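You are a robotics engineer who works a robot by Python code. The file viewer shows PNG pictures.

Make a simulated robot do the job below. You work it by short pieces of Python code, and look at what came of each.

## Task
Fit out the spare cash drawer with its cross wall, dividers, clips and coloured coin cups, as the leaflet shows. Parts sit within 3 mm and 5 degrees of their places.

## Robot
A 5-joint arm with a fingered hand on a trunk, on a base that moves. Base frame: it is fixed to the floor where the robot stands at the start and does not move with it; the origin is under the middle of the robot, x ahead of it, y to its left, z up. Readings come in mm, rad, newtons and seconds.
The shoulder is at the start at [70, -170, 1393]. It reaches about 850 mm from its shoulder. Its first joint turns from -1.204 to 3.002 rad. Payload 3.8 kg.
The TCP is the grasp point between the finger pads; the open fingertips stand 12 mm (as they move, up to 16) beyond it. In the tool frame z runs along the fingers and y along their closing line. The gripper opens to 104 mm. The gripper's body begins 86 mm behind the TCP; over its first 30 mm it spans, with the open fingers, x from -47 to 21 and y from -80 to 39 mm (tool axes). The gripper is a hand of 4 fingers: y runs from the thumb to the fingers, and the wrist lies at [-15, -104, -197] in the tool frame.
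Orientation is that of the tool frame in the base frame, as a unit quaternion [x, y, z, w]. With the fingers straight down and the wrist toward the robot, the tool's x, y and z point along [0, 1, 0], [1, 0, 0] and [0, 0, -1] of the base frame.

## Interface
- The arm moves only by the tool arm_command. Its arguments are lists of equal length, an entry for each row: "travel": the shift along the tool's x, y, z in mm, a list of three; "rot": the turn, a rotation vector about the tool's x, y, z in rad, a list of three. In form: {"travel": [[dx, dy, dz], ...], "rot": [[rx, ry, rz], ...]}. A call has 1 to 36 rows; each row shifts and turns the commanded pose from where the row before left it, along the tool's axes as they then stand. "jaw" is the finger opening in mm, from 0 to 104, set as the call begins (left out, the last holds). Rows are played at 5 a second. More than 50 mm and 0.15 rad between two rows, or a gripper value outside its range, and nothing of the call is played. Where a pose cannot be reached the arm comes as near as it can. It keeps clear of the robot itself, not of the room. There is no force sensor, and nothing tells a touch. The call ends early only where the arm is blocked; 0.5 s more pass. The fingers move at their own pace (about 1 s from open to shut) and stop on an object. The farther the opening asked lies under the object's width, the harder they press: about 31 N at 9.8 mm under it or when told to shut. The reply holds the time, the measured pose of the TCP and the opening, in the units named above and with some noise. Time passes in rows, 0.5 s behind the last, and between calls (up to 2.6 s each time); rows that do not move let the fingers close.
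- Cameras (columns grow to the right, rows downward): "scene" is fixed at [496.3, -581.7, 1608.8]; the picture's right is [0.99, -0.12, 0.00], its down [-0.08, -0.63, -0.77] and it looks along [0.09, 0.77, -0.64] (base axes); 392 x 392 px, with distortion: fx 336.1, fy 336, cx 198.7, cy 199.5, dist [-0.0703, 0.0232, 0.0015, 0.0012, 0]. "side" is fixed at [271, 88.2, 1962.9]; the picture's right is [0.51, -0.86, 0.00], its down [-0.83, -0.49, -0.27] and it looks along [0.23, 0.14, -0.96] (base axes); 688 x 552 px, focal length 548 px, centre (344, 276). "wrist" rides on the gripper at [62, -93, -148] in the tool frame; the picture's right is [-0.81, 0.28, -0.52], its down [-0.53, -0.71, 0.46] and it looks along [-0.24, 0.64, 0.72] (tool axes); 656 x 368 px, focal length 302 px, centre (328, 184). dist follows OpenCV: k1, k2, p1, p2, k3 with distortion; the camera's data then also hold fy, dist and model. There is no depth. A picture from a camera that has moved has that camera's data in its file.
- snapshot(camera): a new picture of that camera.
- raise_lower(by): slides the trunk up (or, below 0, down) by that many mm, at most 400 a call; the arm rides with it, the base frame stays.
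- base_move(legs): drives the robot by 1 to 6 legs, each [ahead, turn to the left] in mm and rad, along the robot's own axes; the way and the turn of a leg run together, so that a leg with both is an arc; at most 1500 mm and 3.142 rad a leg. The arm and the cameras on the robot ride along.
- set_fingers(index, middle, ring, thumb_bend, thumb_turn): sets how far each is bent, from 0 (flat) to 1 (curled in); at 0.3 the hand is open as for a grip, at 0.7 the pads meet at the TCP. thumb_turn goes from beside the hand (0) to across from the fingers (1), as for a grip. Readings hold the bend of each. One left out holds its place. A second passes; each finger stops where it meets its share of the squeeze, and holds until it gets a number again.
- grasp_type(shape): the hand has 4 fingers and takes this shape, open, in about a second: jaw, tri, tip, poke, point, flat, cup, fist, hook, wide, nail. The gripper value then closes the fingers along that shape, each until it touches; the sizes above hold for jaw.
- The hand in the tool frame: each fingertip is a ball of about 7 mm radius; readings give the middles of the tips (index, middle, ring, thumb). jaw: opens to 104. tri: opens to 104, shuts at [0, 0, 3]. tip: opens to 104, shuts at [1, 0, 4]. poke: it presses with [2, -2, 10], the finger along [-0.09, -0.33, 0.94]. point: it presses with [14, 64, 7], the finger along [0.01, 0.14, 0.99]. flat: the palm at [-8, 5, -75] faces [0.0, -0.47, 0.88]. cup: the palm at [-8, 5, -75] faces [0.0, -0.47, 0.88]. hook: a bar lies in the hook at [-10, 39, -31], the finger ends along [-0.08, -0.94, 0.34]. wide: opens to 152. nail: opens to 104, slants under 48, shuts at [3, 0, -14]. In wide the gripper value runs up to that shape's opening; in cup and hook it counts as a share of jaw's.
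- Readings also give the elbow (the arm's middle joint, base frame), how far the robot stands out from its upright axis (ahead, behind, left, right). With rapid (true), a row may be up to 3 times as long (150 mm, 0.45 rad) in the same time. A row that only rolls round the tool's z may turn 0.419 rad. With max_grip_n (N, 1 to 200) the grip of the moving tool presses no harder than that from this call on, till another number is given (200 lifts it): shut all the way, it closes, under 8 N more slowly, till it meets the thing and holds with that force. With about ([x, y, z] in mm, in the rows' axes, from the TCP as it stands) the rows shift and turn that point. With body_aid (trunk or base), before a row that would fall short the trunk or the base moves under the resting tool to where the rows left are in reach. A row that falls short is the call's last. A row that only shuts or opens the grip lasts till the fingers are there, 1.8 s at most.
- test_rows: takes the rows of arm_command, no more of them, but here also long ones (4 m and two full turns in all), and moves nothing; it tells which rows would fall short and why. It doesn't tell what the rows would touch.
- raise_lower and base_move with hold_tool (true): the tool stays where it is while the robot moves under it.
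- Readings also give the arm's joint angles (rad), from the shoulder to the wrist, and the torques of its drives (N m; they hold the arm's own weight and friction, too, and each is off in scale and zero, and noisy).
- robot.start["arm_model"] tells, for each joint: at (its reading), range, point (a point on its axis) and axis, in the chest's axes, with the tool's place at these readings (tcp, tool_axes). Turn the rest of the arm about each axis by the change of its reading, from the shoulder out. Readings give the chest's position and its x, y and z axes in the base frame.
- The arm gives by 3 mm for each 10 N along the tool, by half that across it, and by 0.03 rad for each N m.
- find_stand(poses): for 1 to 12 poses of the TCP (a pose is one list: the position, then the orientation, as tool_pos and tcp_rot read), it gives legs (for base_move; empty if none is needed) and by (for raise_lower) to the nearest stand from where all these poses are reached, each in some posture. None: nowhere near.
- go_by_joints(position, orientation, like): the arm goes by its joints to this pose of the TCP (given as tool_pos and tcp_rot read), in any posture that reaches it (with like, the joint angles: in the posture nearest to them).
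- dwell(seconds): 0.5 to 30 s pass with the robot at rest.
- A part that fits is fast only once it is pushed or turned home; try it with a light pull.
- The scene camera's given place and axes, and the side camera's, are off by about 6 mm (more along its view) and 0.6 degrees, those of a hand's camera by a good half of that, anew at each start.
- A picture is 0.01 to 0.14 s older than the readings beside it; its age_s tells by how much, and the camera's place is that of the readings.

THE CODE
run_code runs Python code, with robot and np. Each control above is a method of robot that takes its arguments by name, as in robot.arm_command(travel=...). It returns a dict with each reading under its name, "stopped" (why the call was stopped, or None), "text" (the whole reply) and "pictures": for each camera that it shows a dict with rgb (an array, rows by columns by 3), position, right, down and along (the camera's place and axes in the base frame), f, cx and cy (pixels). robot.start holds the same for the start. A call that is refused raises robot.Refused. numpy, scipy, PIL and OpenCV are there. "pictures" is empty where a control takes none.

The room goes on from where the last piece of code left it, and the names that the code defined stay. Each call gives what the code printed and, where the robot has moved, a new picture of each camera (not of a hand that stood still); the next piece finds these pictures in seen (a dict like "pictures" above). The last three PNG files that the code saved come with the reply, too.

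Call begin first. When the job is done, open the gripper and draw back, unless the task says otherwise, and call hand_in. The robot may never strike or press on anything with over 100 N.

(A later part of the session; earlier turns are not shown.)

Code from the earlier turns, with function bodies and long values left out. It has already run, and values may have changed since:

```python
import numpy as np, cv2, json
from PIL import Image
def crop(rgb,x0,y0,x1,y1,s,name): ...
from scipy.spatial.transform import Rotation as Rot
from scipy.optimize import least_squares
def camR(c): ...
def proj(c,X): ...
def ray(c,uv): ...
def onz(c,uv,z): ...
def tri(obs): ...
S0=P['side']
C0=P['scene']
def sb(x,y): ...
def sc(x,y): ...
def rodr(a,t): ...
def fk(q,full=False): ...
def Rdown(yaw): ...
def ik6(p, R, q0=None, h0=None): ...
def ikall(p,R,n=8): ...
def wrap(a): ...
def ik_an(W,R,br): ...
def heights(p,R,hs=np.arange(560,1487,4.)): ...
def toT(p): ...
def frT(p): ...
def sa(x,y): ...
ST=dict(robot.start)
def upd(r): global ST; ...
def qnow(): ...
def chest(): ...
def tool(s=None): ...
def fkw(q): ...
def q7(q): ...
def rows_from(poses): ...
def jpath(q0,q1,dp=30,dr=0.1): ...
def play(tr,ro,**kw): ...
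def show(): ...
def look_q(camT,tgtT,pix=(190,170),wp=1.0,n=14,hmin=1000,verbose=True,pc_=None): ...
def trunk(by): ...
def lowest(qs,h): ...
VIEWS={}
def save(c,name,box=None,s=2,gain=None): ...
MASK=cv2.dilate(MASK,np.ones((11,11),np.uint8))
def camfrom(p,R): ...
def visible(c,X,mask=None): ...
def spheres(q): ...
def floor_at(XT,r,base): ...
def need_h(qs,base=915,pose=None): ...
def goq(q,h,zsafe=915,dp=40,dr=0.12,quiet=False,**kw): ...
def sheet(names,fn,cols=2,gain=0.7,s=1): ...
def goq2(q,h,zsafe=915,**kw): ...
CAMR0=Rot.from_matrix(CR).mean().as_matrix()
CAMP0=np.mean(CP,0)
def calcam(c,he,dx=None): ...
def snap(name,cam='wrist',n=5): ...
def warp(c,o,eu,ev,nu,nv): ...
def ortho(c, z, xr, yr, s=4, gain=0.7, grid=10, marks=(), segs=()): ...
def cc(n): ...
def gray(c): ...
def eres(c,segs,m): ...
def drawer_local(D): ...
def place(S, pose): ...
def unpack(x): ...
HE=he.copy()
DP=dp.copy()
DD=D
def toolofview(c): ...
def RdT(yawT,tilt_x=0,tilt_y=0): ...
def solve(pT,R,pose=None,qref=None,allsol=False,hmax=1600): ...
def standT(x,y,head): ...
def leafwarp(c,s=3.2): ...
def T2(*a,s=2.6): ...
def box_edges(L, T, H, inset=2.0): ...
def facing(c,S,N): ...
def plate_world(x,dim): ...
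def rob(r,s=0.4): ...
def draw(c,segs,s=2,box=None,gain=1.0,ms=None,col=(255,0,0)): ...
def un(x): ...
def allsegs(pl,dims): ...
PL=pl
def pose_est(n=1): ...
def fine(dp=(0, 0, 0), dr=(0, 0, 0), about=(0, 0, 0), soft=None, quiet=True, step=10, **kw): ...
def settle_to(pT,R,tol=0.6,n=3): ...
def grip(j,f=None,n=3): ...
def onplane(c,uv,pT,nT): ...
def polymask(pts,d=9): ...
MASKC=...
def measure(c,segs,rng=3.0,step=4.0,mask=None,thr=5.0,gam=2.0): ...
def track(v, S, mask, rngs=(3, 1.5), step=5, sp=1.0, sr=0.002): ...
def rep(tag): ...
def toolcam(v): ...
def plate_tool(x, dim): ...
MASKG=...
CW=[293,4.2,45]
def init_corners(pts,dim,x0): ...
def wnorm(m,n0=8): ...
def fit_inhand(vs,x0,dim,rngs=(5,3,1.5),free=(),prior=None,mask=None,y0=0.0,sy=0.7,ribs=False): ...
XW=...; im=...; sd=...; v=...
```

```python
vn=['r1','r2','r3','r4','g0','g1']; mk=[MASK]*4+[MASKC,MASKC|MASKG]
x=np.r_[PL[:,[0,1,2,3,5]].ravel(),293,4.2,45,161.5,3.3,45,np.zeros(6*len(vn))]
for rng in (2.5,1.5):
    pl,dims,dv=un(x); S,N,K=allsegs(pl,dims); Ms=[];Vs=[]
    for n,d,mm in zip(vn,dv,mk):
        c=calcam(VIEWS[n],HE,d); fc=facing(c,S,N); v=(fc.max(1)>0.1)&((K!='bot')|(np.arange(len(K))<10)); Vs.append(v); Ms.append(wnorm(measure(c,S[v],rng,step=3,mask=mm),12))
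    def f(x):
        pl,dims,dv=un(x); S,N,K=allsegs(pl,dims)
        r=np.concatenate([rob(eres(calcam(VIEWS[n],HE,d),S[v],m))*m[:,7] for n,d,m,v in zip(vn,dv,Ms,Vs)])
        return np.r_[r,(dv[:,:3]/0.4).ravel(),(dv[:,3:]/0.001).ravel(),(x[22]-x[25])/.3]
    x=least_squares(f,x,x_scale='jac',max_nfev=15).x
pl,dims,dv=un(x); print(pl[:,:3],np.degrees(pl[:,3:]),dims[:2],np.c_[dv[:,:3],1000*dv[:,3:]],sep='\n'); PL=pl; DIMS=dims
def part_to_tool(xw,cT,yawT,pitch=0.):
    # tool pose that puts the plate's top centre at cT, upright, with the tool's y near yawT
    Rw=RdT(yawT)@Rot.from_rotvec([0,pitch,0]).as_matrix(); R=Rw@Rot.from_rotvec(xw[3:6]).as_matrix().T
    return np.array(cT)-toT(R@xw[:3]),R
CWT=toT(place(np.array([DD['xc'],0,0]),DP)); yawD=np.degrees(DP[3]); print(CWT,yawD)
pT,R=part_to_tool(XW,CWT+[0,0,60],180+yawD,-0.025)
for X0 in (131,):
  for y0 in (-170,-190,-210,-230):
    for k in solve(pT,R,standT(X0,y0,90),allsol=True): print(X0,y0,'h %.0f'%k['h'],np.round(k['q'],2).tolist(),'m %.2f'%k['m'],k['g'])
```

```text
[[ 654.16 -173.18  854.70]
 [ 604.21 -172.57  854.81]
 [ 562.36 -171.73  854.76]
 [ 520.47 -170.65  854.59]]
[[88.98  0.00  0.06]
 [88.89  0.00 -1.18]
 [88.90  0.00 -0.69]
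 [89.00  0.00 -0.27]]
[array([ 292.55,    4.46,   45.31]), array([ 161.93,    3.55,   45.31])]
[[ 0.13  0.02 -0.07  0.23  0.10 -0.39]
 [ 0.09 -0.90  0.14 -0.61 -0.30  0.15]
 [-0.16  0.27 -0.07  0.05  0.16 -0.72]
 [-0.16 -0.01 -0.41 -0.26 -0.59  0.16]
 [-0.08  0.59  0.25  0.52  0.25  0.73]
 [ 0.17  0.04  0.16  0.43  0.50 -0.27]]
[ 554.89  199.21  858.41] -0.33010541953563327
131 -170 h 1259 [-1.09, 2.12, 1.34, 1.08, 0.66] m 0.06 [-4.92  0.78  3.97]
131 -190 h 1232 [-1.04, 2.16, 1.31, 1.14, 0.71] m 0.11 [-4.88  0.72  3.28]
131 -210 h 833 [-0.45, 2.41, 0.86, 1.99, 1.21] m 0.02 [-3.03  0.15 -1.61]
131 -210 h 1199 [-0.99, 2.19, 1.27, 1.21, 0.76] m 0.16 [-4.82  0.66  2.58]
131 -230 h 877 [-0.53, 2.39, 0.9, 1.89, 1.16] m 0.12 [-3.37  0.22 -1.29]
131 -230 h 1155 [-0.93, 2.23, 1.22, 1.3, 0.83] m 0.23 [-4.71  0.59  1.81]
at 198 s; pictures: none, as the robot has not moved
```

```python
CW=[292.5,4.4,45.2]
EXTRA=[([x_,0,z_],12) for x_ in (165,80,-130,-65) for z_ in (-10,35)]
trunk(65); r=upd(robot.base_move(legs=[[396,0]])); show()
v=snap('w',n=3); x,d,im,sd=fit_inhand([v],XW,CW,rngs=(8,3,1.5)); XW=x[:6]; print(x[:3],1000*x[3:6]); Image.fromarray(im).save('a.png')
pT,R=part_to_tool(XW,CWT+[0,0,90],180+yawD,-0.025); q,h=solve(pT,R,qref=np.array([-1.04,2.16,1.31,1.14,0.71])); print(q,h)
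tr,ro,qs=jpath(qnow(),q,25,0.08); print(len(tr),need_h(qs,885))
for qq in qs[::4]:
    p,Rr=fkw(qq); print(toT(p),toT(Rr[:,2]),toT(p+Rr@[165,0,35]),toT(p+Rr@[-130,0,35]))
```

```text
tcpT [ 653.78  204.53  968.40] yawT -1.20 zaxis [    3    -1 -1000] open 0.2 chestT [ 130.79 -196.48 1482.00] headT 90.06 q [0.035, 0.648, 1.419, -1.461, 1.567]
[ 17.91   1.76 -10.55] [ 55.39 -32.86  85.72]
[-1.03  2.18  1.29  1.18  0.73] 1247.2710120767936
58 1446.0002397380842
[ 653.22  203.84  968.07] [ 0.00  0.00 -1.00] [ 656.78  368.83  933.17] [ 650.53   73.89  933.00]
[ 684.46  202.41  976.87] [ 0.06  0.02 -1.00] [ 675.48  367.66  944.26] [ 695.55   73.37  940.13]
[ 720.39  202.35  991.71] [ 0.14  0.04 -0.99] [ 693.83  365.78  959.50] [ 750.10   76.22  955.19]
[  756.58   205.24  1013.62] [ 0.22  0.07 -0.97] [ 707.56  362.68  978.11] [ 809.18   85.74  980.79]
[  787.45   212.61  1042.01] [ 0.30  0.11 -0.95] [ 712.69  357.28  998.06] [  865.43   105.64  1017.46]
[  807.40   225.13  1074.20] [ 0.37  0.16 -0.91] [  706.86   347.69  1016.60] [  909.91   138.65  1062.39]
[  812.20   241.76  1105.87] [ 0.41  0.22 -0.88] [  690.35   331.49  1031.35] [  934.08   184.69  1109.26]
[  800.34   259.46  1132.48] [ 0.42  0.27 -0.86] [  666.25   306.59  1041.67] [  932.34   239.49  1149.93]
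[  773.62   273.99  1151.09] [ 0.39  0.32 -0.86] [  639.31   272.62  1049.06] [  903.95   295.05  1177.47]
[  736.50   281.52  1161.36] [ 0.33  0.34 -0.88] [  614.25   231.64  1056.40] [  853.52   342.08  1188.97]
[  694.69   280.25  1165.40] [ 0.25  0.33 -0.91] [  594.27   187.78  1066.33] [  789.47   373.52  1186.41]
[  653.52   270.97  1166.33] [ 0.16  0.28 -0.95] [  580.44   145.86  1079.99] [  721.31   386.96  1175.13]
[  616.80   256.47  1166.86] [ 0.08  0.20 -0.98] [  572.14   109.74  1096.68] [  657.11   384.79  1161.10]
[  586.54   240.19  1168.36] [ 0.02  0.12 -0.99] [  567.88    81.46  1114.46] [  602.18   372.46  1148.68]
[  563.30   225.08  1170.93] [-0.04  0.03 -1.00] [  566.06    61.20  1131.09] [  558.94   355.99  1139.80]
at 202 s; pictures: scene, wrist, side, a.png
```

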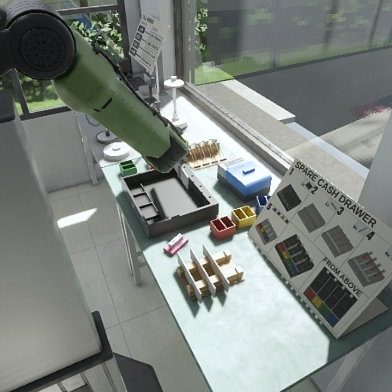

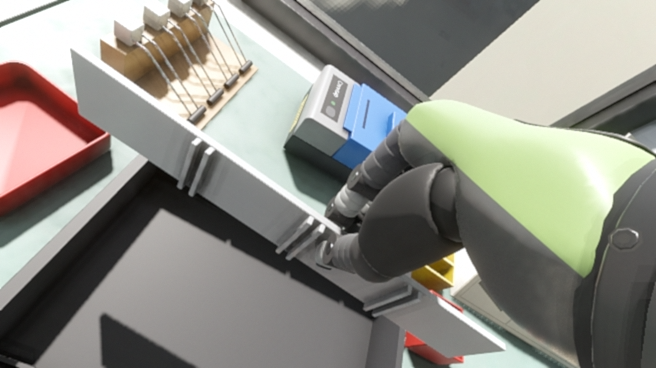

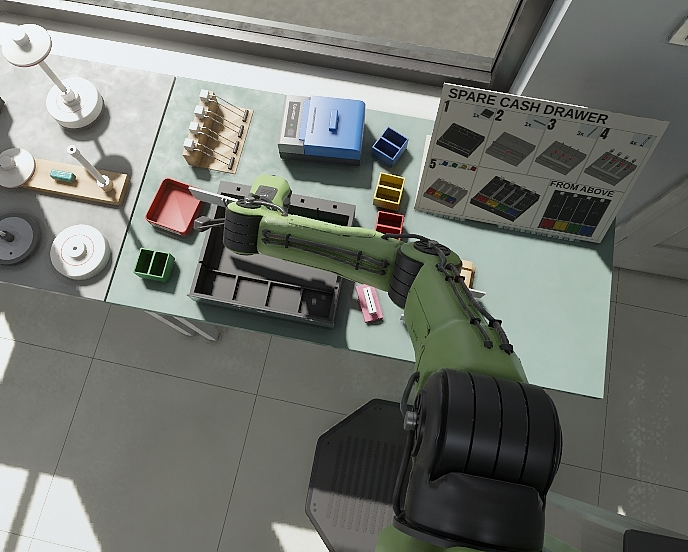

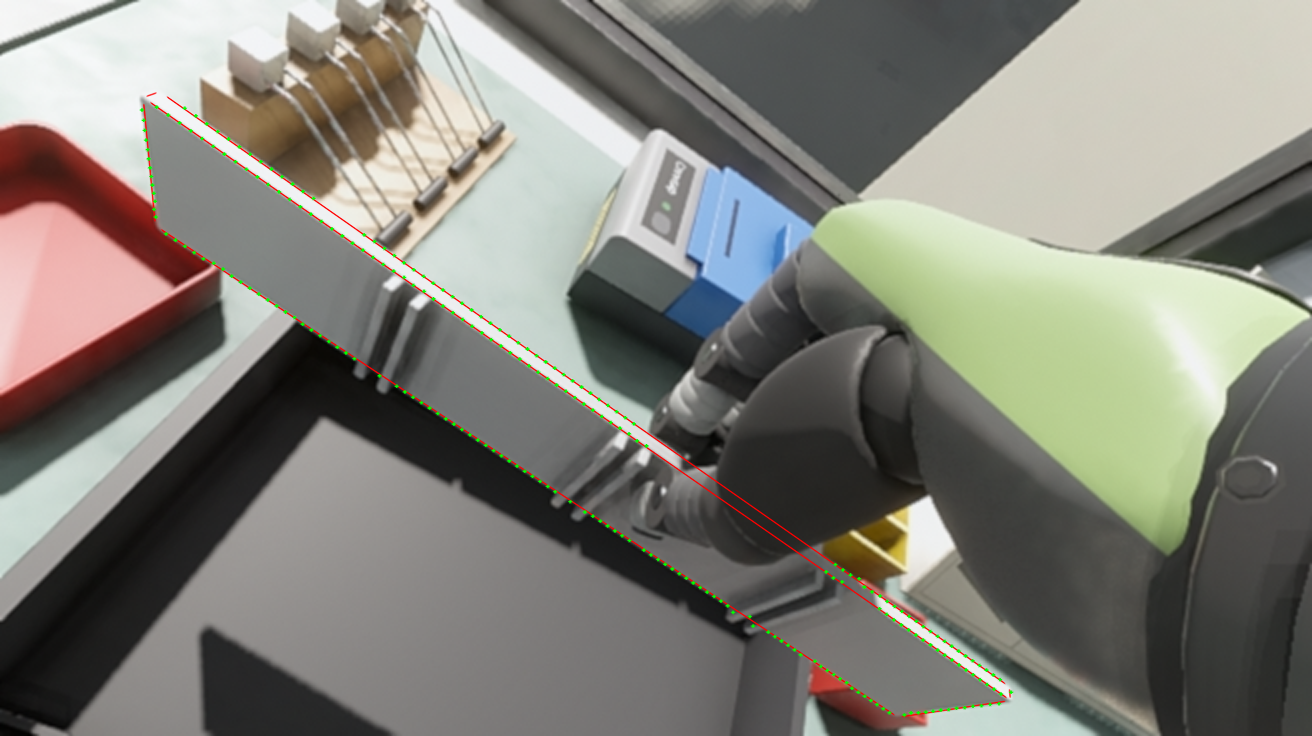

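```python
goq(q,h,zsafe=880,dp=25,dr=0.08); upd(robot.dwell(seconds=1))
v=snap('w1',n=4); x,d,im,sd=fit_inhand([v],XW,CW,rngs=(8,3,1.5)); XW=x[:6]; print(x[:3],1000*x[3:6])
SD=place(drawer_local(DD),DP); c=cc('w1'); c['rgb']=cv2.resize(im,None,fx=.5,fy=.5,interpolation=cv2.INTER_AREA); Image.fromarray(draw(cc('w1'),SD,2,gain=0.7,col=(0,255,255))).save('a.png')
```

```text
tcpT [ 554.68  221.12  937.10] yawT -175.42 zaxis [ -53  -10 -999] open 0.2 chestT [ 130.41 -194.00 1248.70] headT 90.07 q [-1.028, 2.176, 1.286, 1.176, 0.731]
[  8.43   1.01 -13.21] [ 90.76  33.11  42.78]
at 218 s; pictures: scene, wrist, side, a.png
```

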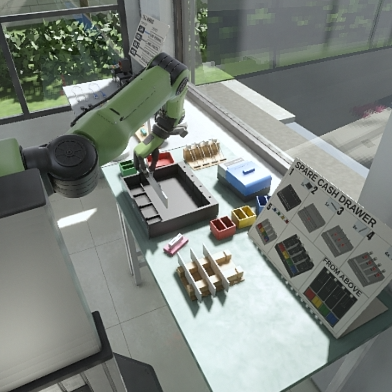

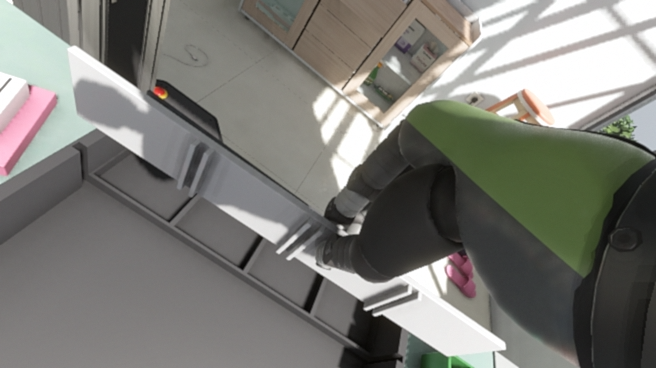

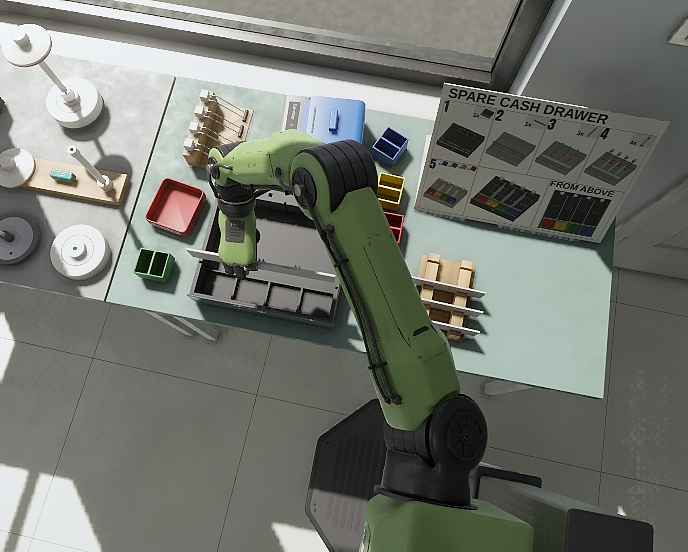

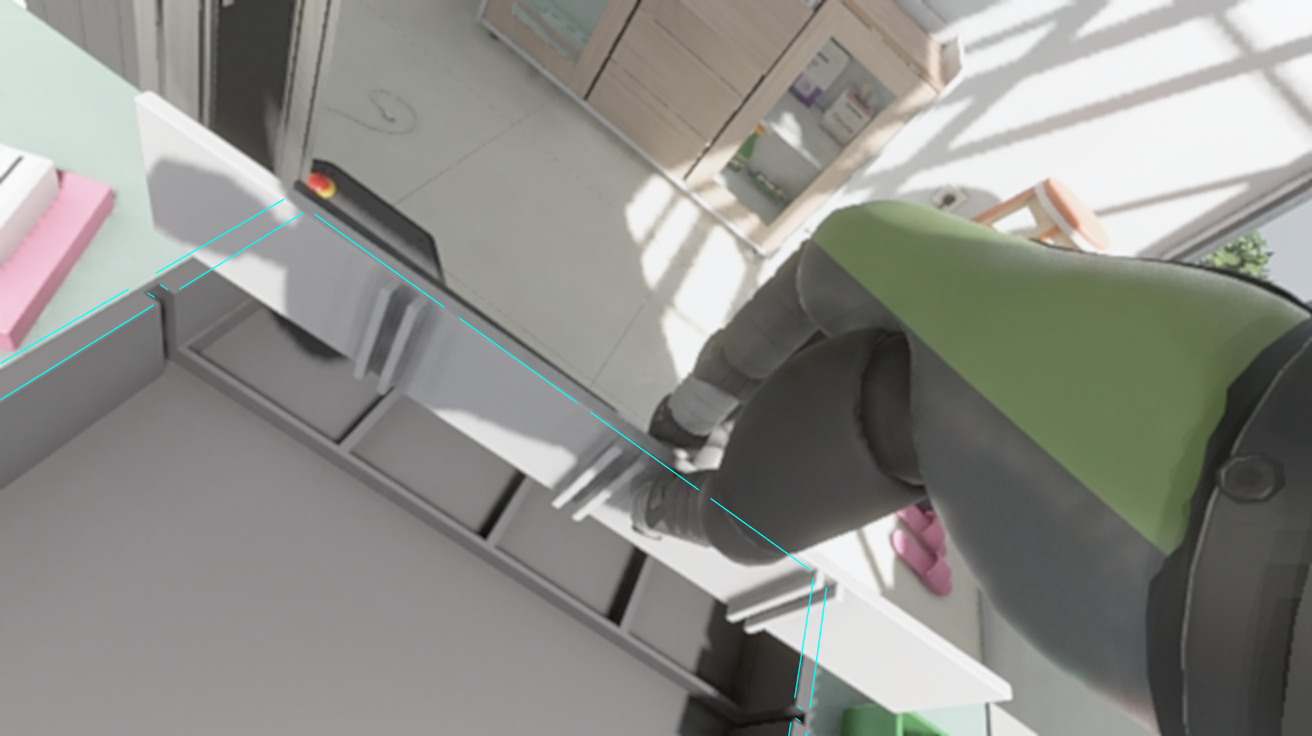

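```python
for a,b,c9 in [((52,254),(345,452),(337,238.5)),((280,209),(487,545),(271.5,234)),((447,177),(617,630),(194.5,229.5))]:
    X,r=tri([(cc('d0'),np.array(a)/2),(cc('w1'),np.array(b)/2),(cc('c9'),np.array(c9))]); print(toT(X),np.abs(r).max())
PRI=(np.array([17.3,1.5,-10.7,0.055,-0.025,0.08]),np.array([0.7,5,0.6,0.03,0.05,0.05]))
x,d,im,sd=fit_inhand([VIEWS['w1']],np.array([17.3,1.5,-10.7,0.055,-0.025,0.08]),CW,rngs=(4,2.5,1.5),prior=PRI); XW=x[:6]; print(x[:3],1000*x[3:6]); Image.fromarray(im).save('a.png')
Image.fromarray(ortho(cc('w1'),815.5,(480,620),(40,360),4.2,grid=20,gain=0.55)).save('b.png')
Image.fromarray(ortho(cc('d0'),815.5,(480,620),(40,360),4.2,grid=20,gain=0.7)).save('c.png')
```

```text
[ 550.39  128.98  822.95] 2.7
[ 550.67  198.79  821.24] 2.8
[ 550.81  270.56  820.32] 1.1
[ 17.31   1.31 -10.62] [ 52.25 -29.55  76.24]
at 218 s; pictures: a.png, b.png, c.png
```

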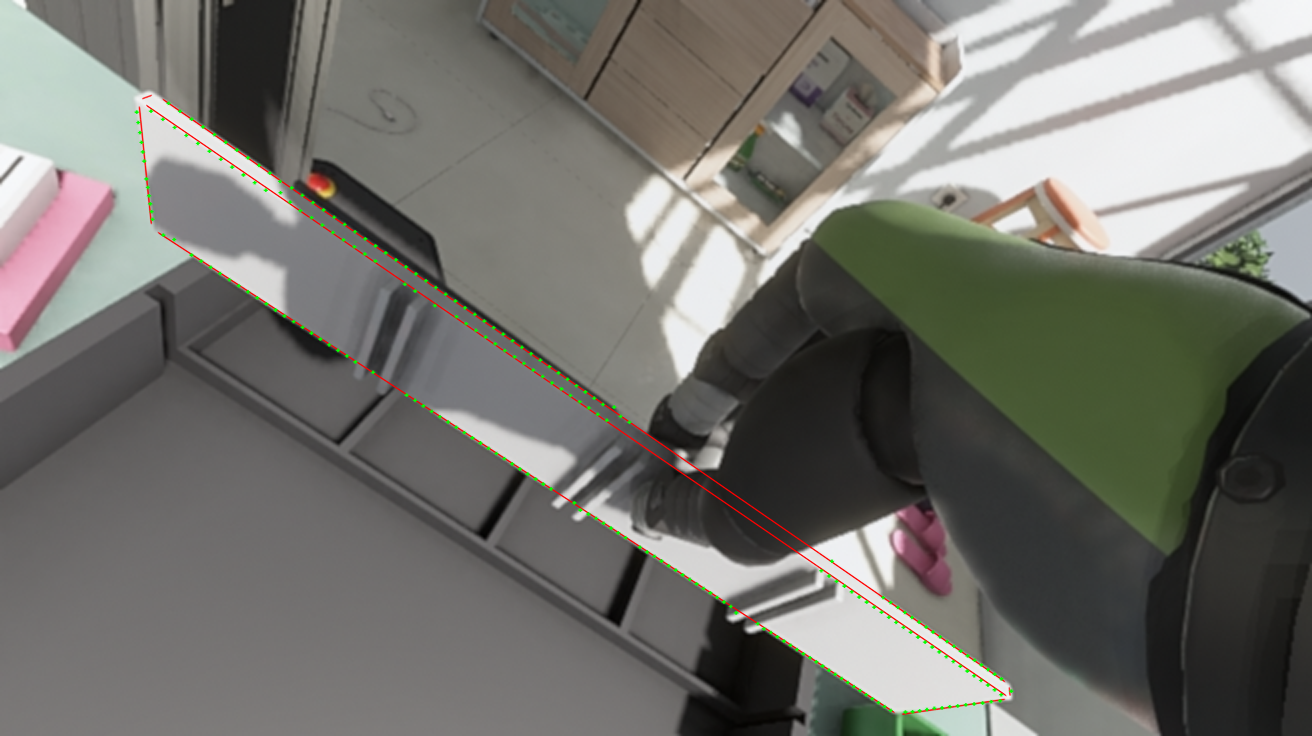

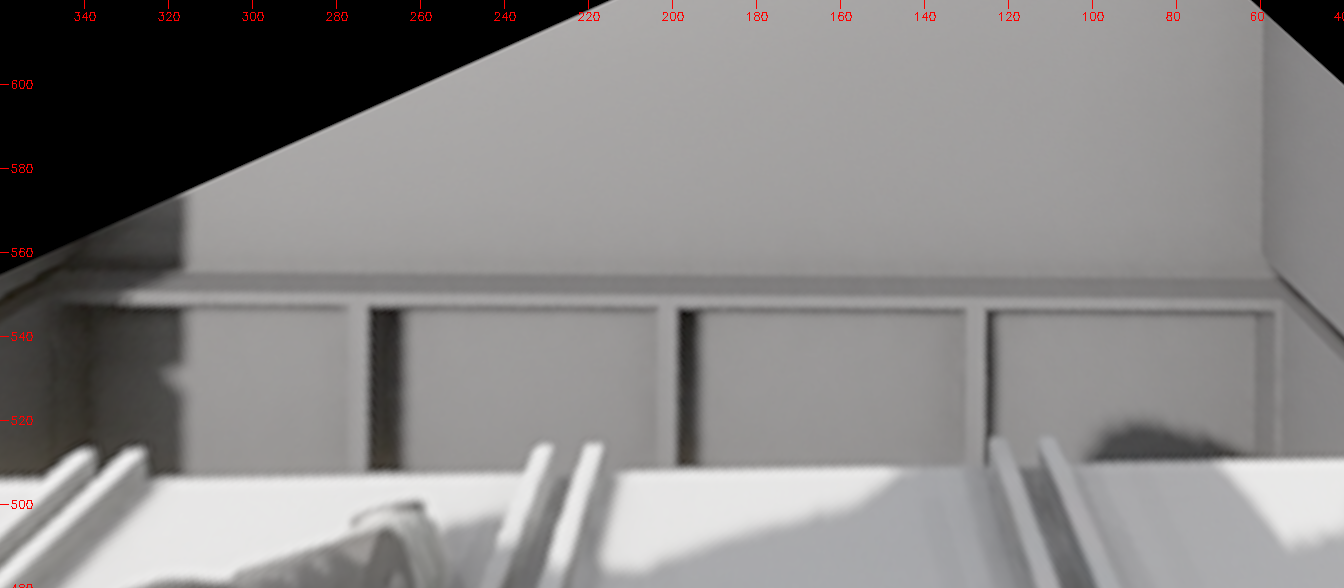

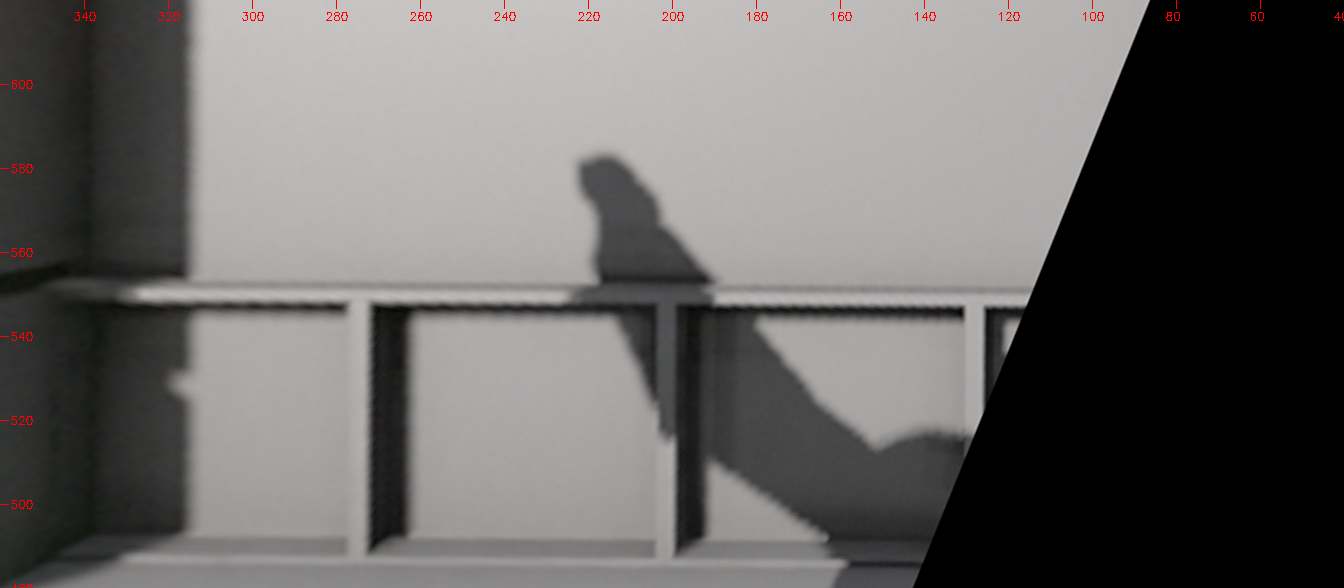

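```python
DD.update(zg=-37.5,zf=-47,xg0=-182.7,xg1=-179.7,wg=5.,pg=71.5,xgf=-241,yg=140.5)
def drawer_local2(D):
    S=drawer_local(D).tolist(); K=['rim']*len(S); g=D; zg=g['zg']; zf=g['zf']
    def add(a,b,k): S.append([a,b]); K.append(k)
    for s in (1,-1):
        for a in (1,-1): add((g['xc']+a*g['cw']/2,s*g['wi'],-2),(g['xc']+a*g['cw']/2,s*g['wi'],zg+3),'vslot')
        add((g['xc']-g['cw']/2+1,s*g['yc'],0),(g['xc']+g['cw']/2-1,s*g['yc'],0),'rim')
        add((g['xc']+8,s*g['wi'],zf),(g['xb']-8,s*g['wi'],zf),'floor')
        add((g['xgf']+4,s*g['yg'],zg),(g['xg0']-4,s*g['yg'],zg),'grid')
    for k in (-1,0,1):
        for a in (1,-1):
            add((g['xb'],k*g['pitch']+a*g['sw']/2,-2),(g['xb'],k*g['pitch']+a*g['sw']/2,zf+3),'vback')
            add((g['xgf']+3,k*g['pg']+a*g['wg']/2,zg),(g['xg0']-3,k*g['pg']+a*g['wg']/2,zg),'grid')
        add((g['xs'],k*g['pitch']-g['sw']/2+1,0),(g['xs'],k*g['pitch']+g['sw']/2-1,0),'rim')
    for k in (-1.5,-.5,.5,1.5):
        y=k*g['pg']
        add((g['xg0'],y-29,zg),(g['xg0'],y+29,zg),'grid'); add((g['xg1'],y-32,zg),(g['xg1'],y+32,zg),'grid1'); add((g['xgf'],y-29,zg),(g['xgf'],y+29,zg),'grid')
        add((g['xb'],y-29,zf),(g['xb'],y+29,zf),'floor')
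    return np.array(S,float),np.array(K)
def to_drawer(X,dp=None):
    dp=DP if dp is None else dp; return (toT(X)-dp[:3])@rodr([0,0,1.],dp[3])
def cull(c,S,m,D=None):
    # drops samples inside the drawer that its rim hides
    D=D or DD
    if len(m)==0: return m
    i=m[:,0].astype(int); X=to_drawer(S[i,0]+m[:,1:2]*(S[i,1]-S[i,0])); C=to_drawer(c['position'])
    t=(0-X[:,2])/(C[2]-X[:,2]); Y=X+t[:,None]*(C-X); e=np.minimum(2,-X[:,2]*0.1)
    ok=(X[:,2]>-0.5)|((np.abs(Y[:,1])<D['wi']-e)&(Y[:,0]<D['xb']-e)&(Y[:,0]>D['xf']+e)); return m[ok]
def platemask(x,dim,d=7):
    S,_,_=plate_tool(x,[dim[0]+4,dim[1]+8,dim[2]]); uv=proj(camfrom(np.zeros(3),np.eye(3)),S.reshape(-1,3)); return polymask(cv2.convexHull(uv.astype(np.int32))[:,0],d)
names=['d0','d1','c9','c7','c5','c6','c3','c1','c4','c2','r0','r1','w1']; mks=[MASK]*12+[MASKG|platemask(XW,CW)]
for n in names: VIEWS[n]['tp']=toolofview(VIEWS[n])
fr=['wi','wo','xb','xo','pitch','hs','sw','xc','cw','xf','xs','yc','zg','zf','xg0','xg1','wg','pg','xgf','yg']
x=np.r_[HE[:6],DP,[DD[k] for k in fr],np.zeros(6*len(names))]; x00=x.copy()
from scipy.sparse import lil_matrix
for rng in (3,2,1.5):
    he,dp,D,dv=unpack(x); S=place(drawer_local2(D)[0],dp); Ms=[]
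    for n,d,mm in zip(names,dv,mks):
        c=calcam(VIEWS[n],he,d); Ms.append(wnorm(cull(c,S,measure(c,S,rng,step=5,mask=mm,thr=3),D),6))
    def f(x):
        he,dp,D,dv=unpack(x); S=place(drawer_local2(D)[0],dp)
        r=np.concatenate([rob(eres(calcam(VIEWS[n],he,d),S,m))*m[:,7] for n,d,m in zip(names,dv,Ms)])
        return np.r_[r,(dv[:,:3]/0.45).ravel(),(dv[:,3:]/0.001).ravel(),he[:3]/5,he[3:]/0.01,(x[10:10+len(fr)]-x00[10:10+len(fr)])/3]
    s=least_squares(f,x,x_scale='jac',max_nfev=10); x=s.x
he,dp,D,dv=unpack(x); S=place(drawer_local2(D)[0],dp)
print(he[:3],np.degrees(he[3:]),dp[:3],np.degrees(dp[3]),{k:round(float(v),2) for k,v in D.items()})
for n,d,m in zip(names,dv,Ms): print(n,len(m),'%.2f'%np.median(np.abs(eres(calcam(VIEWS[n],he,d),S,m))),d[:3],1000*d[3:])
Image.fromarray(draw(calcam(VIEWS['w1'],he,dv[-1]),S,3,(0,100,440,368),gain=0.6,ms=Ms[-1])).save('a.png')
```

```text
[ 2.33 -0.76  5.99] [-0.45  0.07  0.12] [ 731.55  198.36  858.07] -0.4080648988676741 {'wi': 142.34, 'wo': 150.67, 'xb': -14.24, 'xo': 12.79, 'pitch': 71.46, 'hs': 8.14, 'sw': 4.55, 'xs': -9.2, 'xc': -176.35, 'cw': 5.64, 'yc': 148.33, 'xf': -242.76, 'zg': -36.16, 'zf': -47.46, 'xg0': -181.59, 'xg1': -179.31, 'wg': 4.08, 'pg': 71.47, 'xgf': -240.99, 'yg': 140.9}
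d0 352 0.07 [ 0.57  0.28  0.32] [ 0.48 -0.49  0.67]
d1 220 0.10 [-0.83 -0.48  0.01] [-0.02  0.54 -0.18]
c9 391 0.09 [ 0.45 -0.14 -0.35] [ 0.22  0.24 -0.94]
c7 103 0.28 [ 0.12  0.03  0.30] [-0.43 -0.40  0.41]
c5 121 0.12 [-0.41  0.06 -0.39] [ 0.47  0.34  0.34]
c6 398 0.09 [ 0.63  0.16 -0.08] [ 0.05 -0.32  0.20]
c3 405 0.10 [-0.90 -0.19 -0.07] [-0.44  0.47  0.63]
c1 436 0.15 [ 0.23 -0.10 -0.03] [-0.04  0.25 -0.34]
c4 380 0.12 [-0.04  0.35  0.13] [ 0.41 -0.01  0.13]
c2 369 0.15 [-0.10 -0.11  0.07] [-0.13  0.24 -0.89]
r0 272 0.12 [ 0.04  0.63 -0.06] [ 0.02 -0.33  0.02]
r1 80 0.10 [ 0.22 -0.16  0.06] [ 0.07 -0.10 -0.27]
w1 179 0.06 [ 0.01 -0.33  0.08] [-0.31 -0.14  0.13]
at 218 s; pictures: a.png
```

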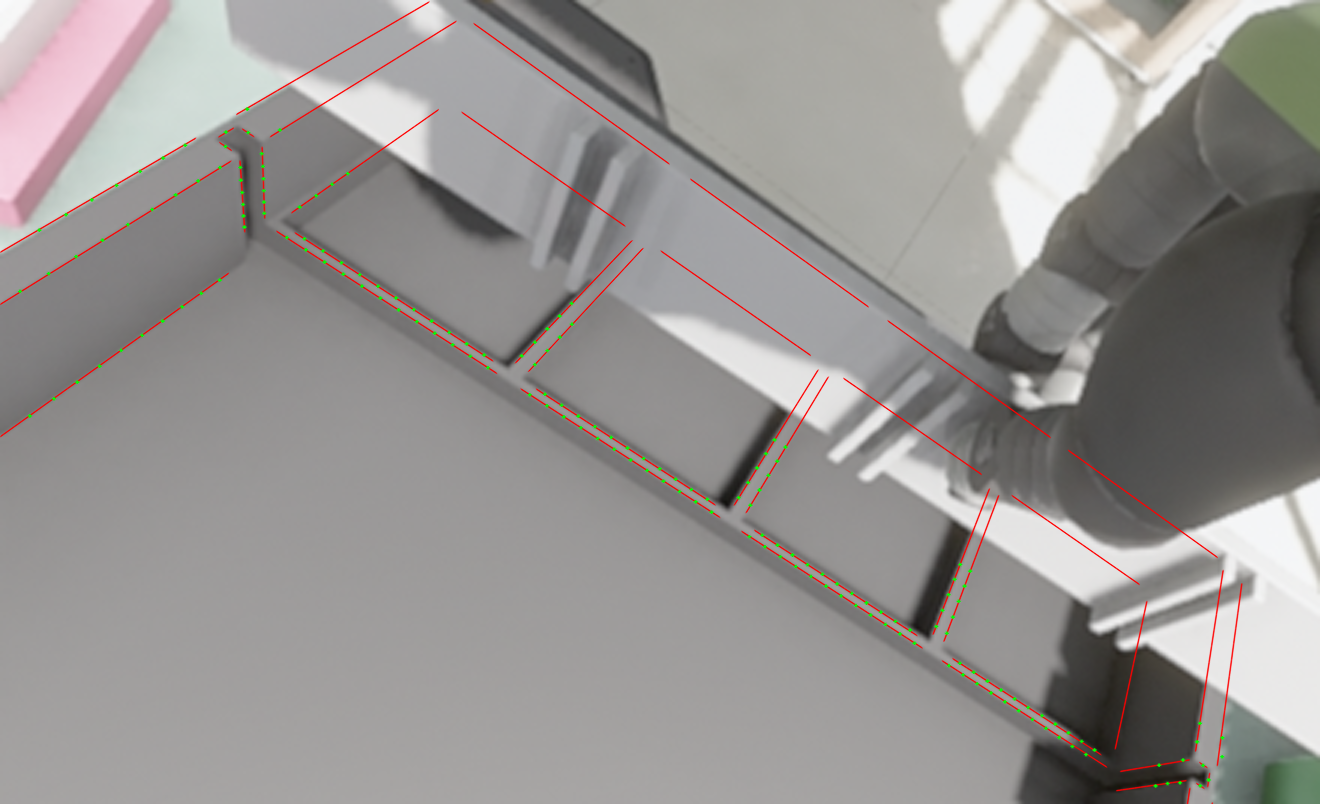

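```python
dHE=he[:3]-HE[:3]; HE=he.copy(); DP=dp.copy(); DD=D; CAMP=CAMP0+HE[:3]; CAMR=Rot.from_rotvec(HE[3:6]).as_matrix()@CAMR0
PL[:,:3]+=toT(RdT(0)@dHE)*[0,0,1]
SD,KD=drawer_local2(DD); SD=place(SD,DP)
PRI=(np.r_[np.array([17.3,1.5,-10.7])+dHE,0.055,-0.025,0.08],np.array([0.6,5,0.6,0.03,0.05,0.05]))
def trackD(v,mask,S=None,rngs=(3,1.5),sp=1.0,sr=0.0015):
    S=SD if S is None else S
    d=np.zeros(6); v2=dict(v); v2['tp']=toolofview(v); cache={}
    for rng in rngs:
        c=calcam(v2,HE,d); c.update(cache); m=wnorm(cull(c,S,measure(c,S,rng,4,mask,thr=3)),8); cache={k:c[k] for k in ('_g','_l')}
        d=least_squares(lambda d:np.r_[rob(eres(calcam(v2,HE,d),S,m),0.25*rng)*m[:,7],d[:3]/sp,d[3:]/sr],d,x_scale=[1,1,1,.003,.003,.003],max_nfev=20).x
    p,R=v2['tp']; return p+d[:3],Rot.from_rotvec(d[3:]).as_matrix()@R,calcam(v2,HE,d),m,d
def zoom(c,X,r=28,s=8,segs=(),segs2=(),gain=0.6):
    uv=proj(c,X)[0]; u0=int(np.clip(uv[0]-r,0,656-2*r)); v0=int(np.clip(uv[1]-r,0,368-2*r)); box=(u0,v0,u0+2*r,v0+2*r)
    a=draw(c,[],s,box,gain); b=draw(c,segs,s,box,gain); g=draw(c,segs2,s,box,gain,col=(0,255,255)); mm=(g!=a).any(-1); b[mm]=g[mm]
    return a,b
def look_plate(dim,target,fn='a.png',rngs=(4,2.5,1.5),S=None,verbose=True):
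    # target: bottom-centre of the plate's two ends (+x end, -x end) in the drawer frame
    global XW,LAST
    v=snap('w',n=4); x,d,im,sd=fit_inhand([v],XW,dim,rngs=rngs,prior=PRI,y0=Y0); XW=x[:6]
    p,R,c,m,dd=trackD(v,MASKG|platemask(XW,dim),S)
    Rp=Rot.from_rotvec(XW[3:]).as_matrix(); L,T,H=dim
    ends_t=np.array([[L/2,0,H],[-L/2,0,H]])@Rp.T+XW[:3]; ends=to_drawer(p+ends_t@R.T)
    up=to_drawer(p-R@Rp[:,2])-to_drawer(p)
    if verbose: print('inhand',XW[:3],1000*XW[3:],'| A',ends[0]-target[0],'B',ends[1]-target[1],'lean',1000*up[:2],'| d',dd[:3],len(m))
    Sp,Np,Kp=plate_tool(XW,dim); vv=facing(toolcam(v),Sp,Np).max(1)>0.05; Sw=p+Sp[vv]@R.T
    if fn:
        z=[zoom(c,p+R@e,segs=Sw,segs2=SD if S is None else S) for e in ends_t]
        Image.fromarray(np.vstack([np.hstack([z[0][0],z[1][0]]),np.hstack([z[0][1],z[1][1]])])).save(fn)
    LAST=dict(p=p,R=R,c=c,ends=ends,ends_t=ends_t,up=up,im=im,v=v); return ends-target
Y0=0.2
TG=np.array([[DD['xc'],-CW[0]/2,0],[DD['xc'],CW[0]/2,0]])
XW=PRI[0].copy(); e=look_plate(CW,TG,None)
def align_cw(e,dz=0,lean=True,g=1.0):
    m=e.mean(0); yaw=(e[1,0]-e[0,0])/CW[0]
    dr=np.array([0,-LAST['up'][0] if lean else 0,yaw*g])
    fine((-m[0]*g,-m[1]*g,dz),dr,about=LAST['ends_t'].mean(0))
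align_cw(e); e=look_plate(CW,TG,None); trunk(10-e[:,2].min()); e=look_plate(CW,TG); Image.fromarray(LAST['im']).save('b.png')
```

```text
inhand [17.69  1.53 -9.85] [ 51.50 -30.47  78.08] | A [  1.96   4.38  39.96] B [-0.67  4.29 46.56] lean [  1.01 -22.56] | d [-0.02 -0.34  0.07] 224
inhand [17.69  1.55 -9.82] [ 51.47 -30.15  77.81] | A [ 0.18 -0.46 39.38] B [ 0.08 -0.54 45.92] lean [  4.43 -22.34] | d [ 0.92  0.08  0.04] 224
inhand [17.66  1.56 -9.75] [ 50.48 -28.67  77.98] | A [-0.76  0.01 10.85] B [-0.92 -0.05 16.90] lean [  3.73 -20.68] | d [ 0.29 -0.72  0.27] 191
at 221 s; pictures: scene, wrist, side, a.png, b.png
```

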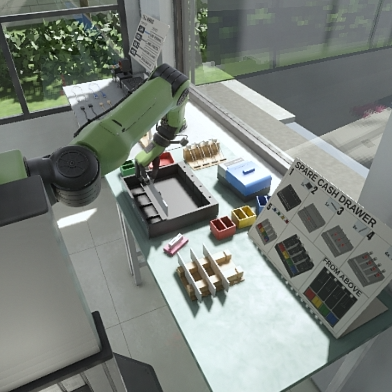

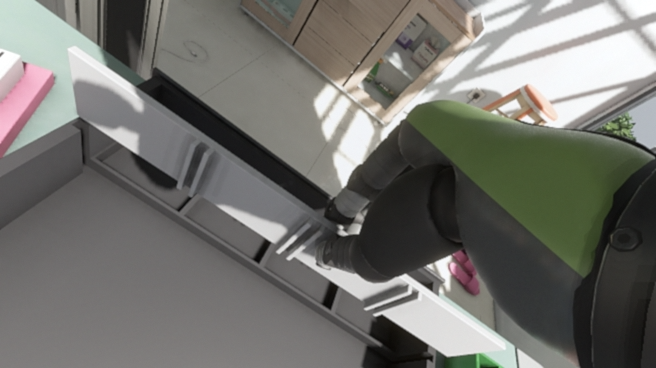

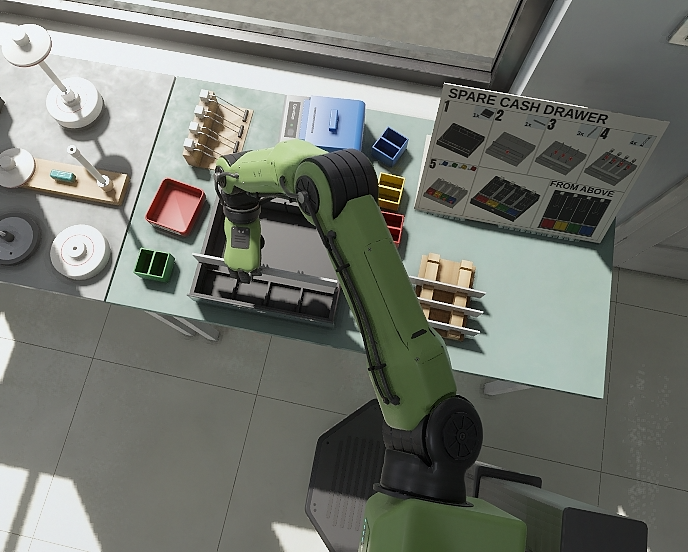

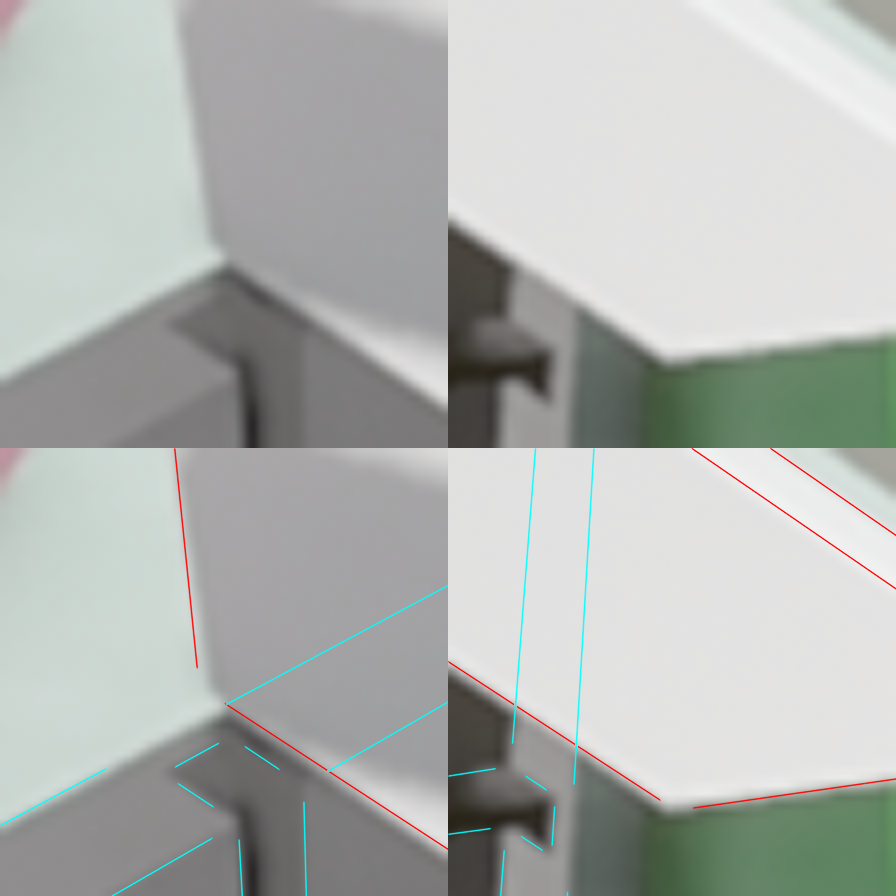

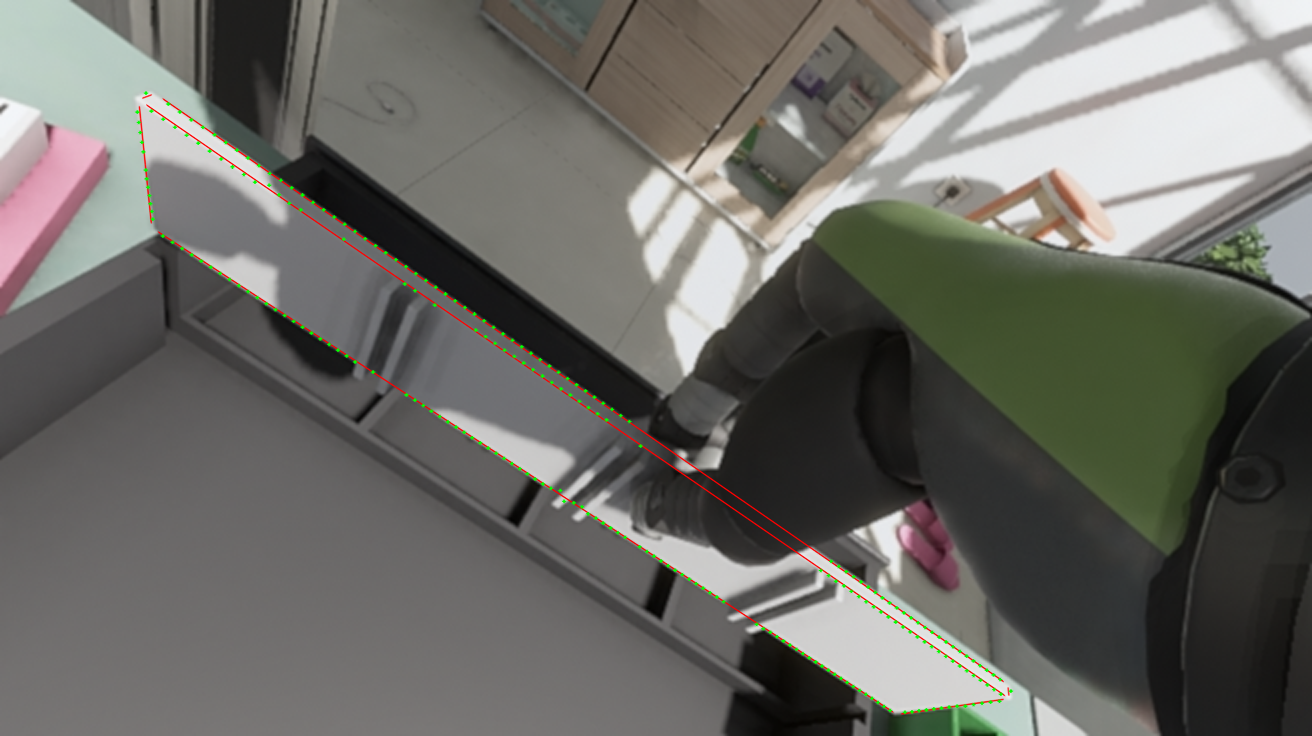

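```python
NOM=np.zeros((1,1),np.uint8)
def fixcam(c,d):
    o=dict(c); M=camR(c)@Rot.from_rotvec(d[3:6]).as_matrix().T; o.update(position=np.array(c['position'])+d[:3],right=M[0],down=M[1],along=M[2]); return o
def calib_fixed(c,Xs,uvs,S):
    d=least_squares(lambda d:np.r_[(proj(fixcam(c,d),Xs)-uvs).ravel()/0.5,d[:3]/6,d[3:]/0.01],np.zeros(6),x_scale=[1,1,1,.002,.002,.002]).x
    c=dict(c); 
    for rng in (1.5,1.0):
        c2=fixcam(c,d); m=wnorm(cull(c2,S,measure(c2,S,rng,8,NOM,thr=4)),8)
        d=least_squares(lambda d:np.r_[rob(eres(fixcam(c,d),S,m),0.3)*m[:,7],(proj(fixcam(c,d),Xs)-uvs).ravel()/1.0,d[:3]/6,d[3:]/0.01],d,x_scale=[1,1,1,.002,.002,.002]).x
    print(d[:3],np.degrees(d[3:]),np.median(np.abs(eres(fixcam(c,d),S,m))),(proj(fixcam(c,d),Xs)-uvs).ravel()); return d
hl=place(np.array([[0,k*DD['pitch'],0] for k in (1.5,.5,-.5,-1.5)]),DP)
def pend(i,s): return frT(PL[i,:3]+s*DIMS[i][0]/2*np.array([np.cos(PL[i,3]),np.sin(PL[i,3]),0]))
Xs=np.r_[hl,[pend(0,1),pend(0,-1),pend(3,1),pend(3,-1)]]
s7=lambda x,y:(370+x/7,230+y/7)
Srim=SD[(KD=='rim')&(np.linalg.norm(SD[:,1]-SD[:,0],axis=1)>20)]; Sg=SD[(KD=='grid')]
dS=calib_fixed(S0,Xs,np.array([sb(474,476),sb(602,499),sb(731,523),sb(860,547),s7(87,129),s7(1052,320),s7(225,599),s7(776,709)]),Srim)
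dC=calib_fixed(C0,Xs[[0,3,4,5,6,7]],np.array([sc(381,211),sc(494,346),sc(484,470),sc(713,786),sc(348,597),sc(457,779)]),Srim)
def sidecam(n=4): return fixcam(snap('side','side',n),dS)
def scenecam(n=6): return fixcam(snap('scene','scene',n),dC)
def plate_now(dim):
    Sp,Np,Kp=plate_tool(XW,dim); return LAST['p']+Sp@LAST['R'].T,Np@LAST['R'].T
Sw,Nw=plate_now(CW)
c=sidecam(); v=facing(c,Sw,Nw).max(1)>0.05
Image.fromarray(np.vstack([draw(c,[],8,(180,240,350,300)),draw(c,np.r_[Sw[v],Srim],8,(180,240,350,300))])).save('a.png')
c=scenecam(); v=facing(c,Sw,Nw).max(1)>0.05
Image.fromarray(np.hstack([draw(c,[],8,(115,150,195,240)),draw(c,np.r_[Sw[v],Srim],8,(115,150,195,240))])).save('b.png')
```

```text
[-0.36 -0.41 -0.25] [-0.17  0.03  0.06] 0.061156632290103735 [ 0.01  0.28 -0.07  0.35 -0.21  0.21 -0.16  0.11  0.43  0.62 -0.39  0.19 -0.06  0.19 -0.66  0.22]
[ 3.76  2.20 -1.69] [ 0.14 -0.09 -0.15] 0.11095975446685233 [-0.19  0.10  0.10  0.25 -0.31  0.65 -0.61 -0.91 -0.09 -0.22  0.04  0.80]
at 221 s; pictures: a.png, b.png
```

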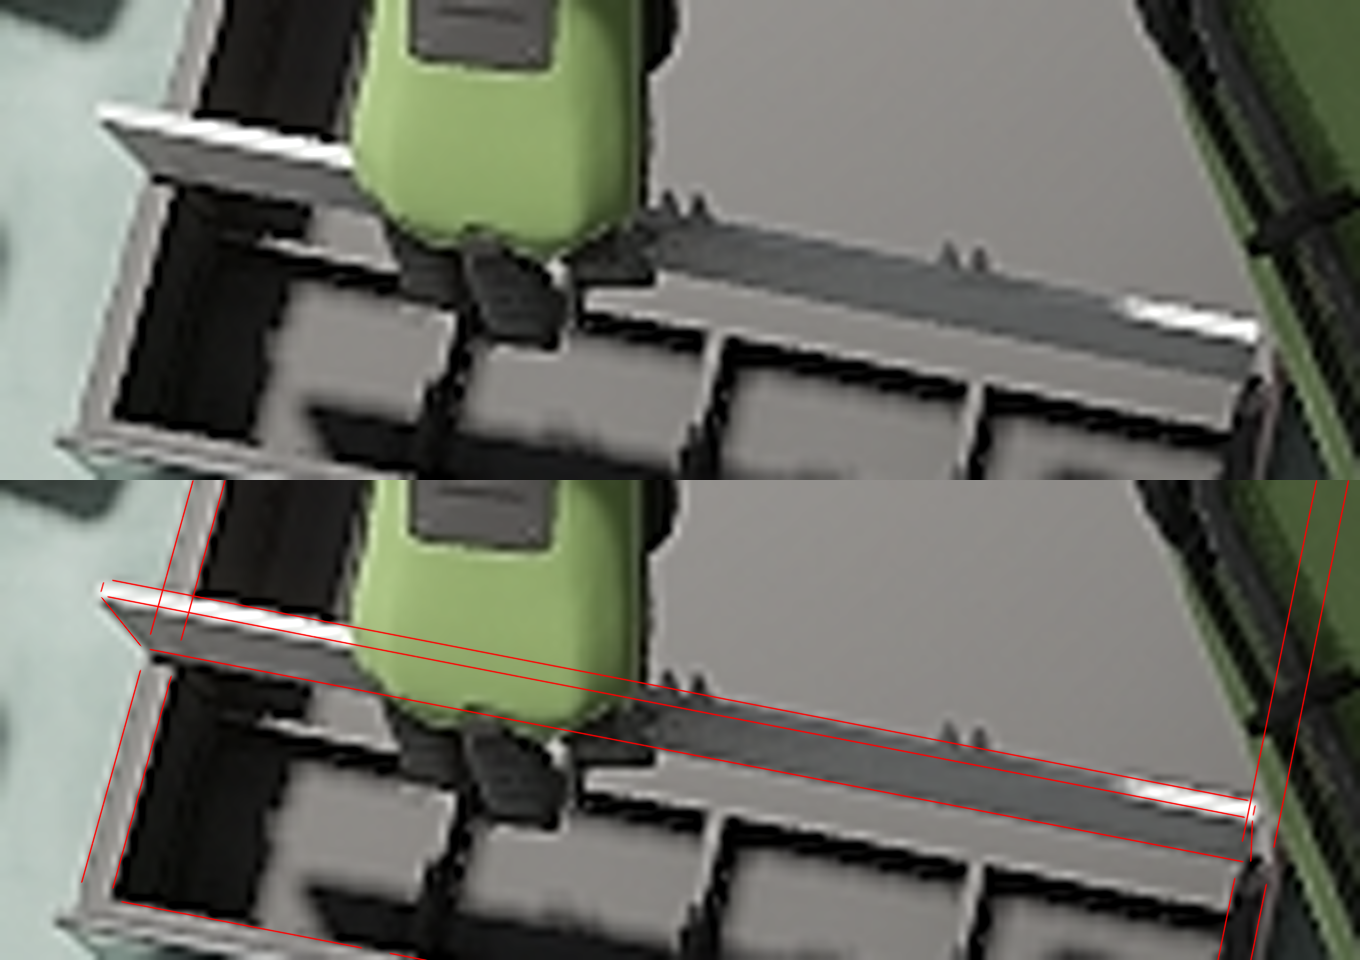

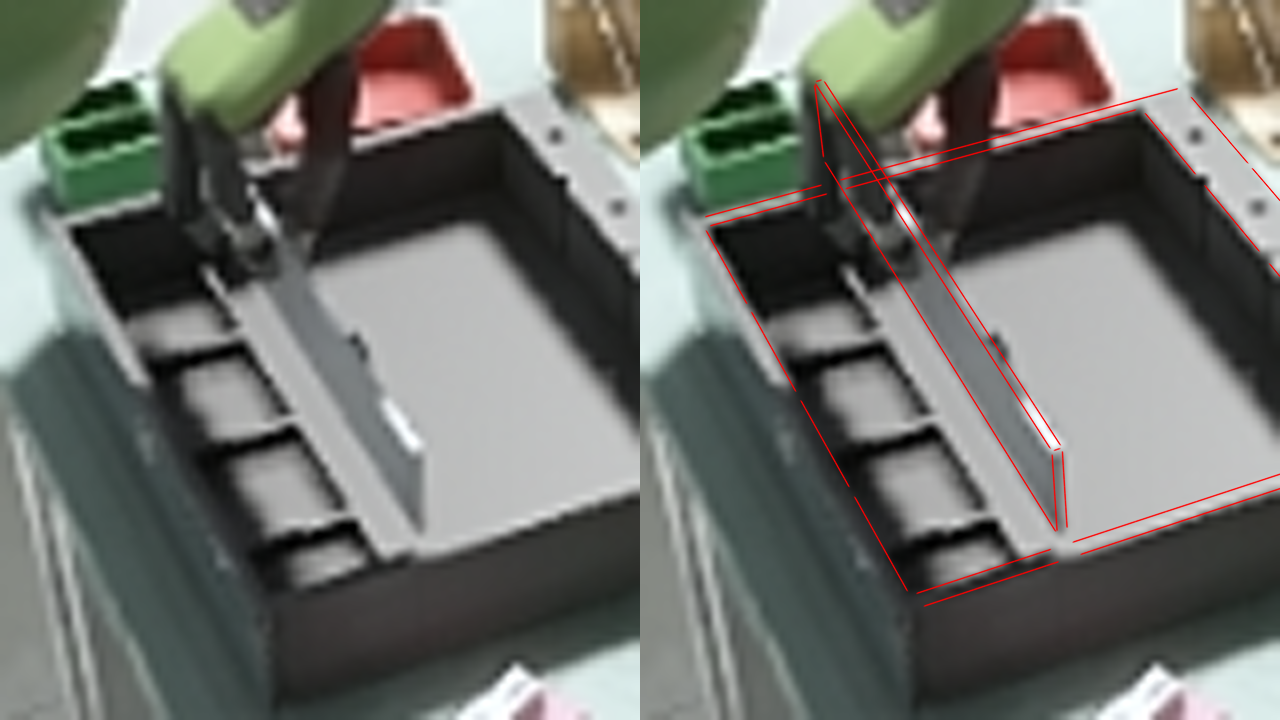

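```python
fine((0.8,0,0)); trunk(-8); e=look_plate(CW,TG,'a.png')
if abs(e[0,0])>0.35: fine((-e[0,0],0,0)); e=look_plate(CW,TG,'a.png')
trunk(-1.5-e[0,2]); e=look_plate(CW,TG,'b.png')
```

```text
inhand [17.65  1.61 -9.82] [ 49.39 -30.53  86.26] | A [-1.13 -0.23  2.73] B [ 1.21 -0.30  8.85] lean [  5.25 -20.99] | d [ 1.01  0.41  1.11] 183
inhand [17.65  1.61 -9.81] [ 49.40 -30.56  86.31] | A [ 0.09 -0.15  2.35] B [ 2.36 -0.23  8.71] lean [  4.25 -21.77] | d [ 0.42  0.60  0.79] 183
inhand [17.64  1.58 -9.85] [ 49.21 -30.37  86.68] | A [ 0.48  0.10 -1.22] B [ 2.87  0.02  5.26] lean [  3.34 -22.18] | d [ 0.31 -0.34 -0.31] 171
at 224 s; pictures: scene, wrist, side, a.png, b.png
```

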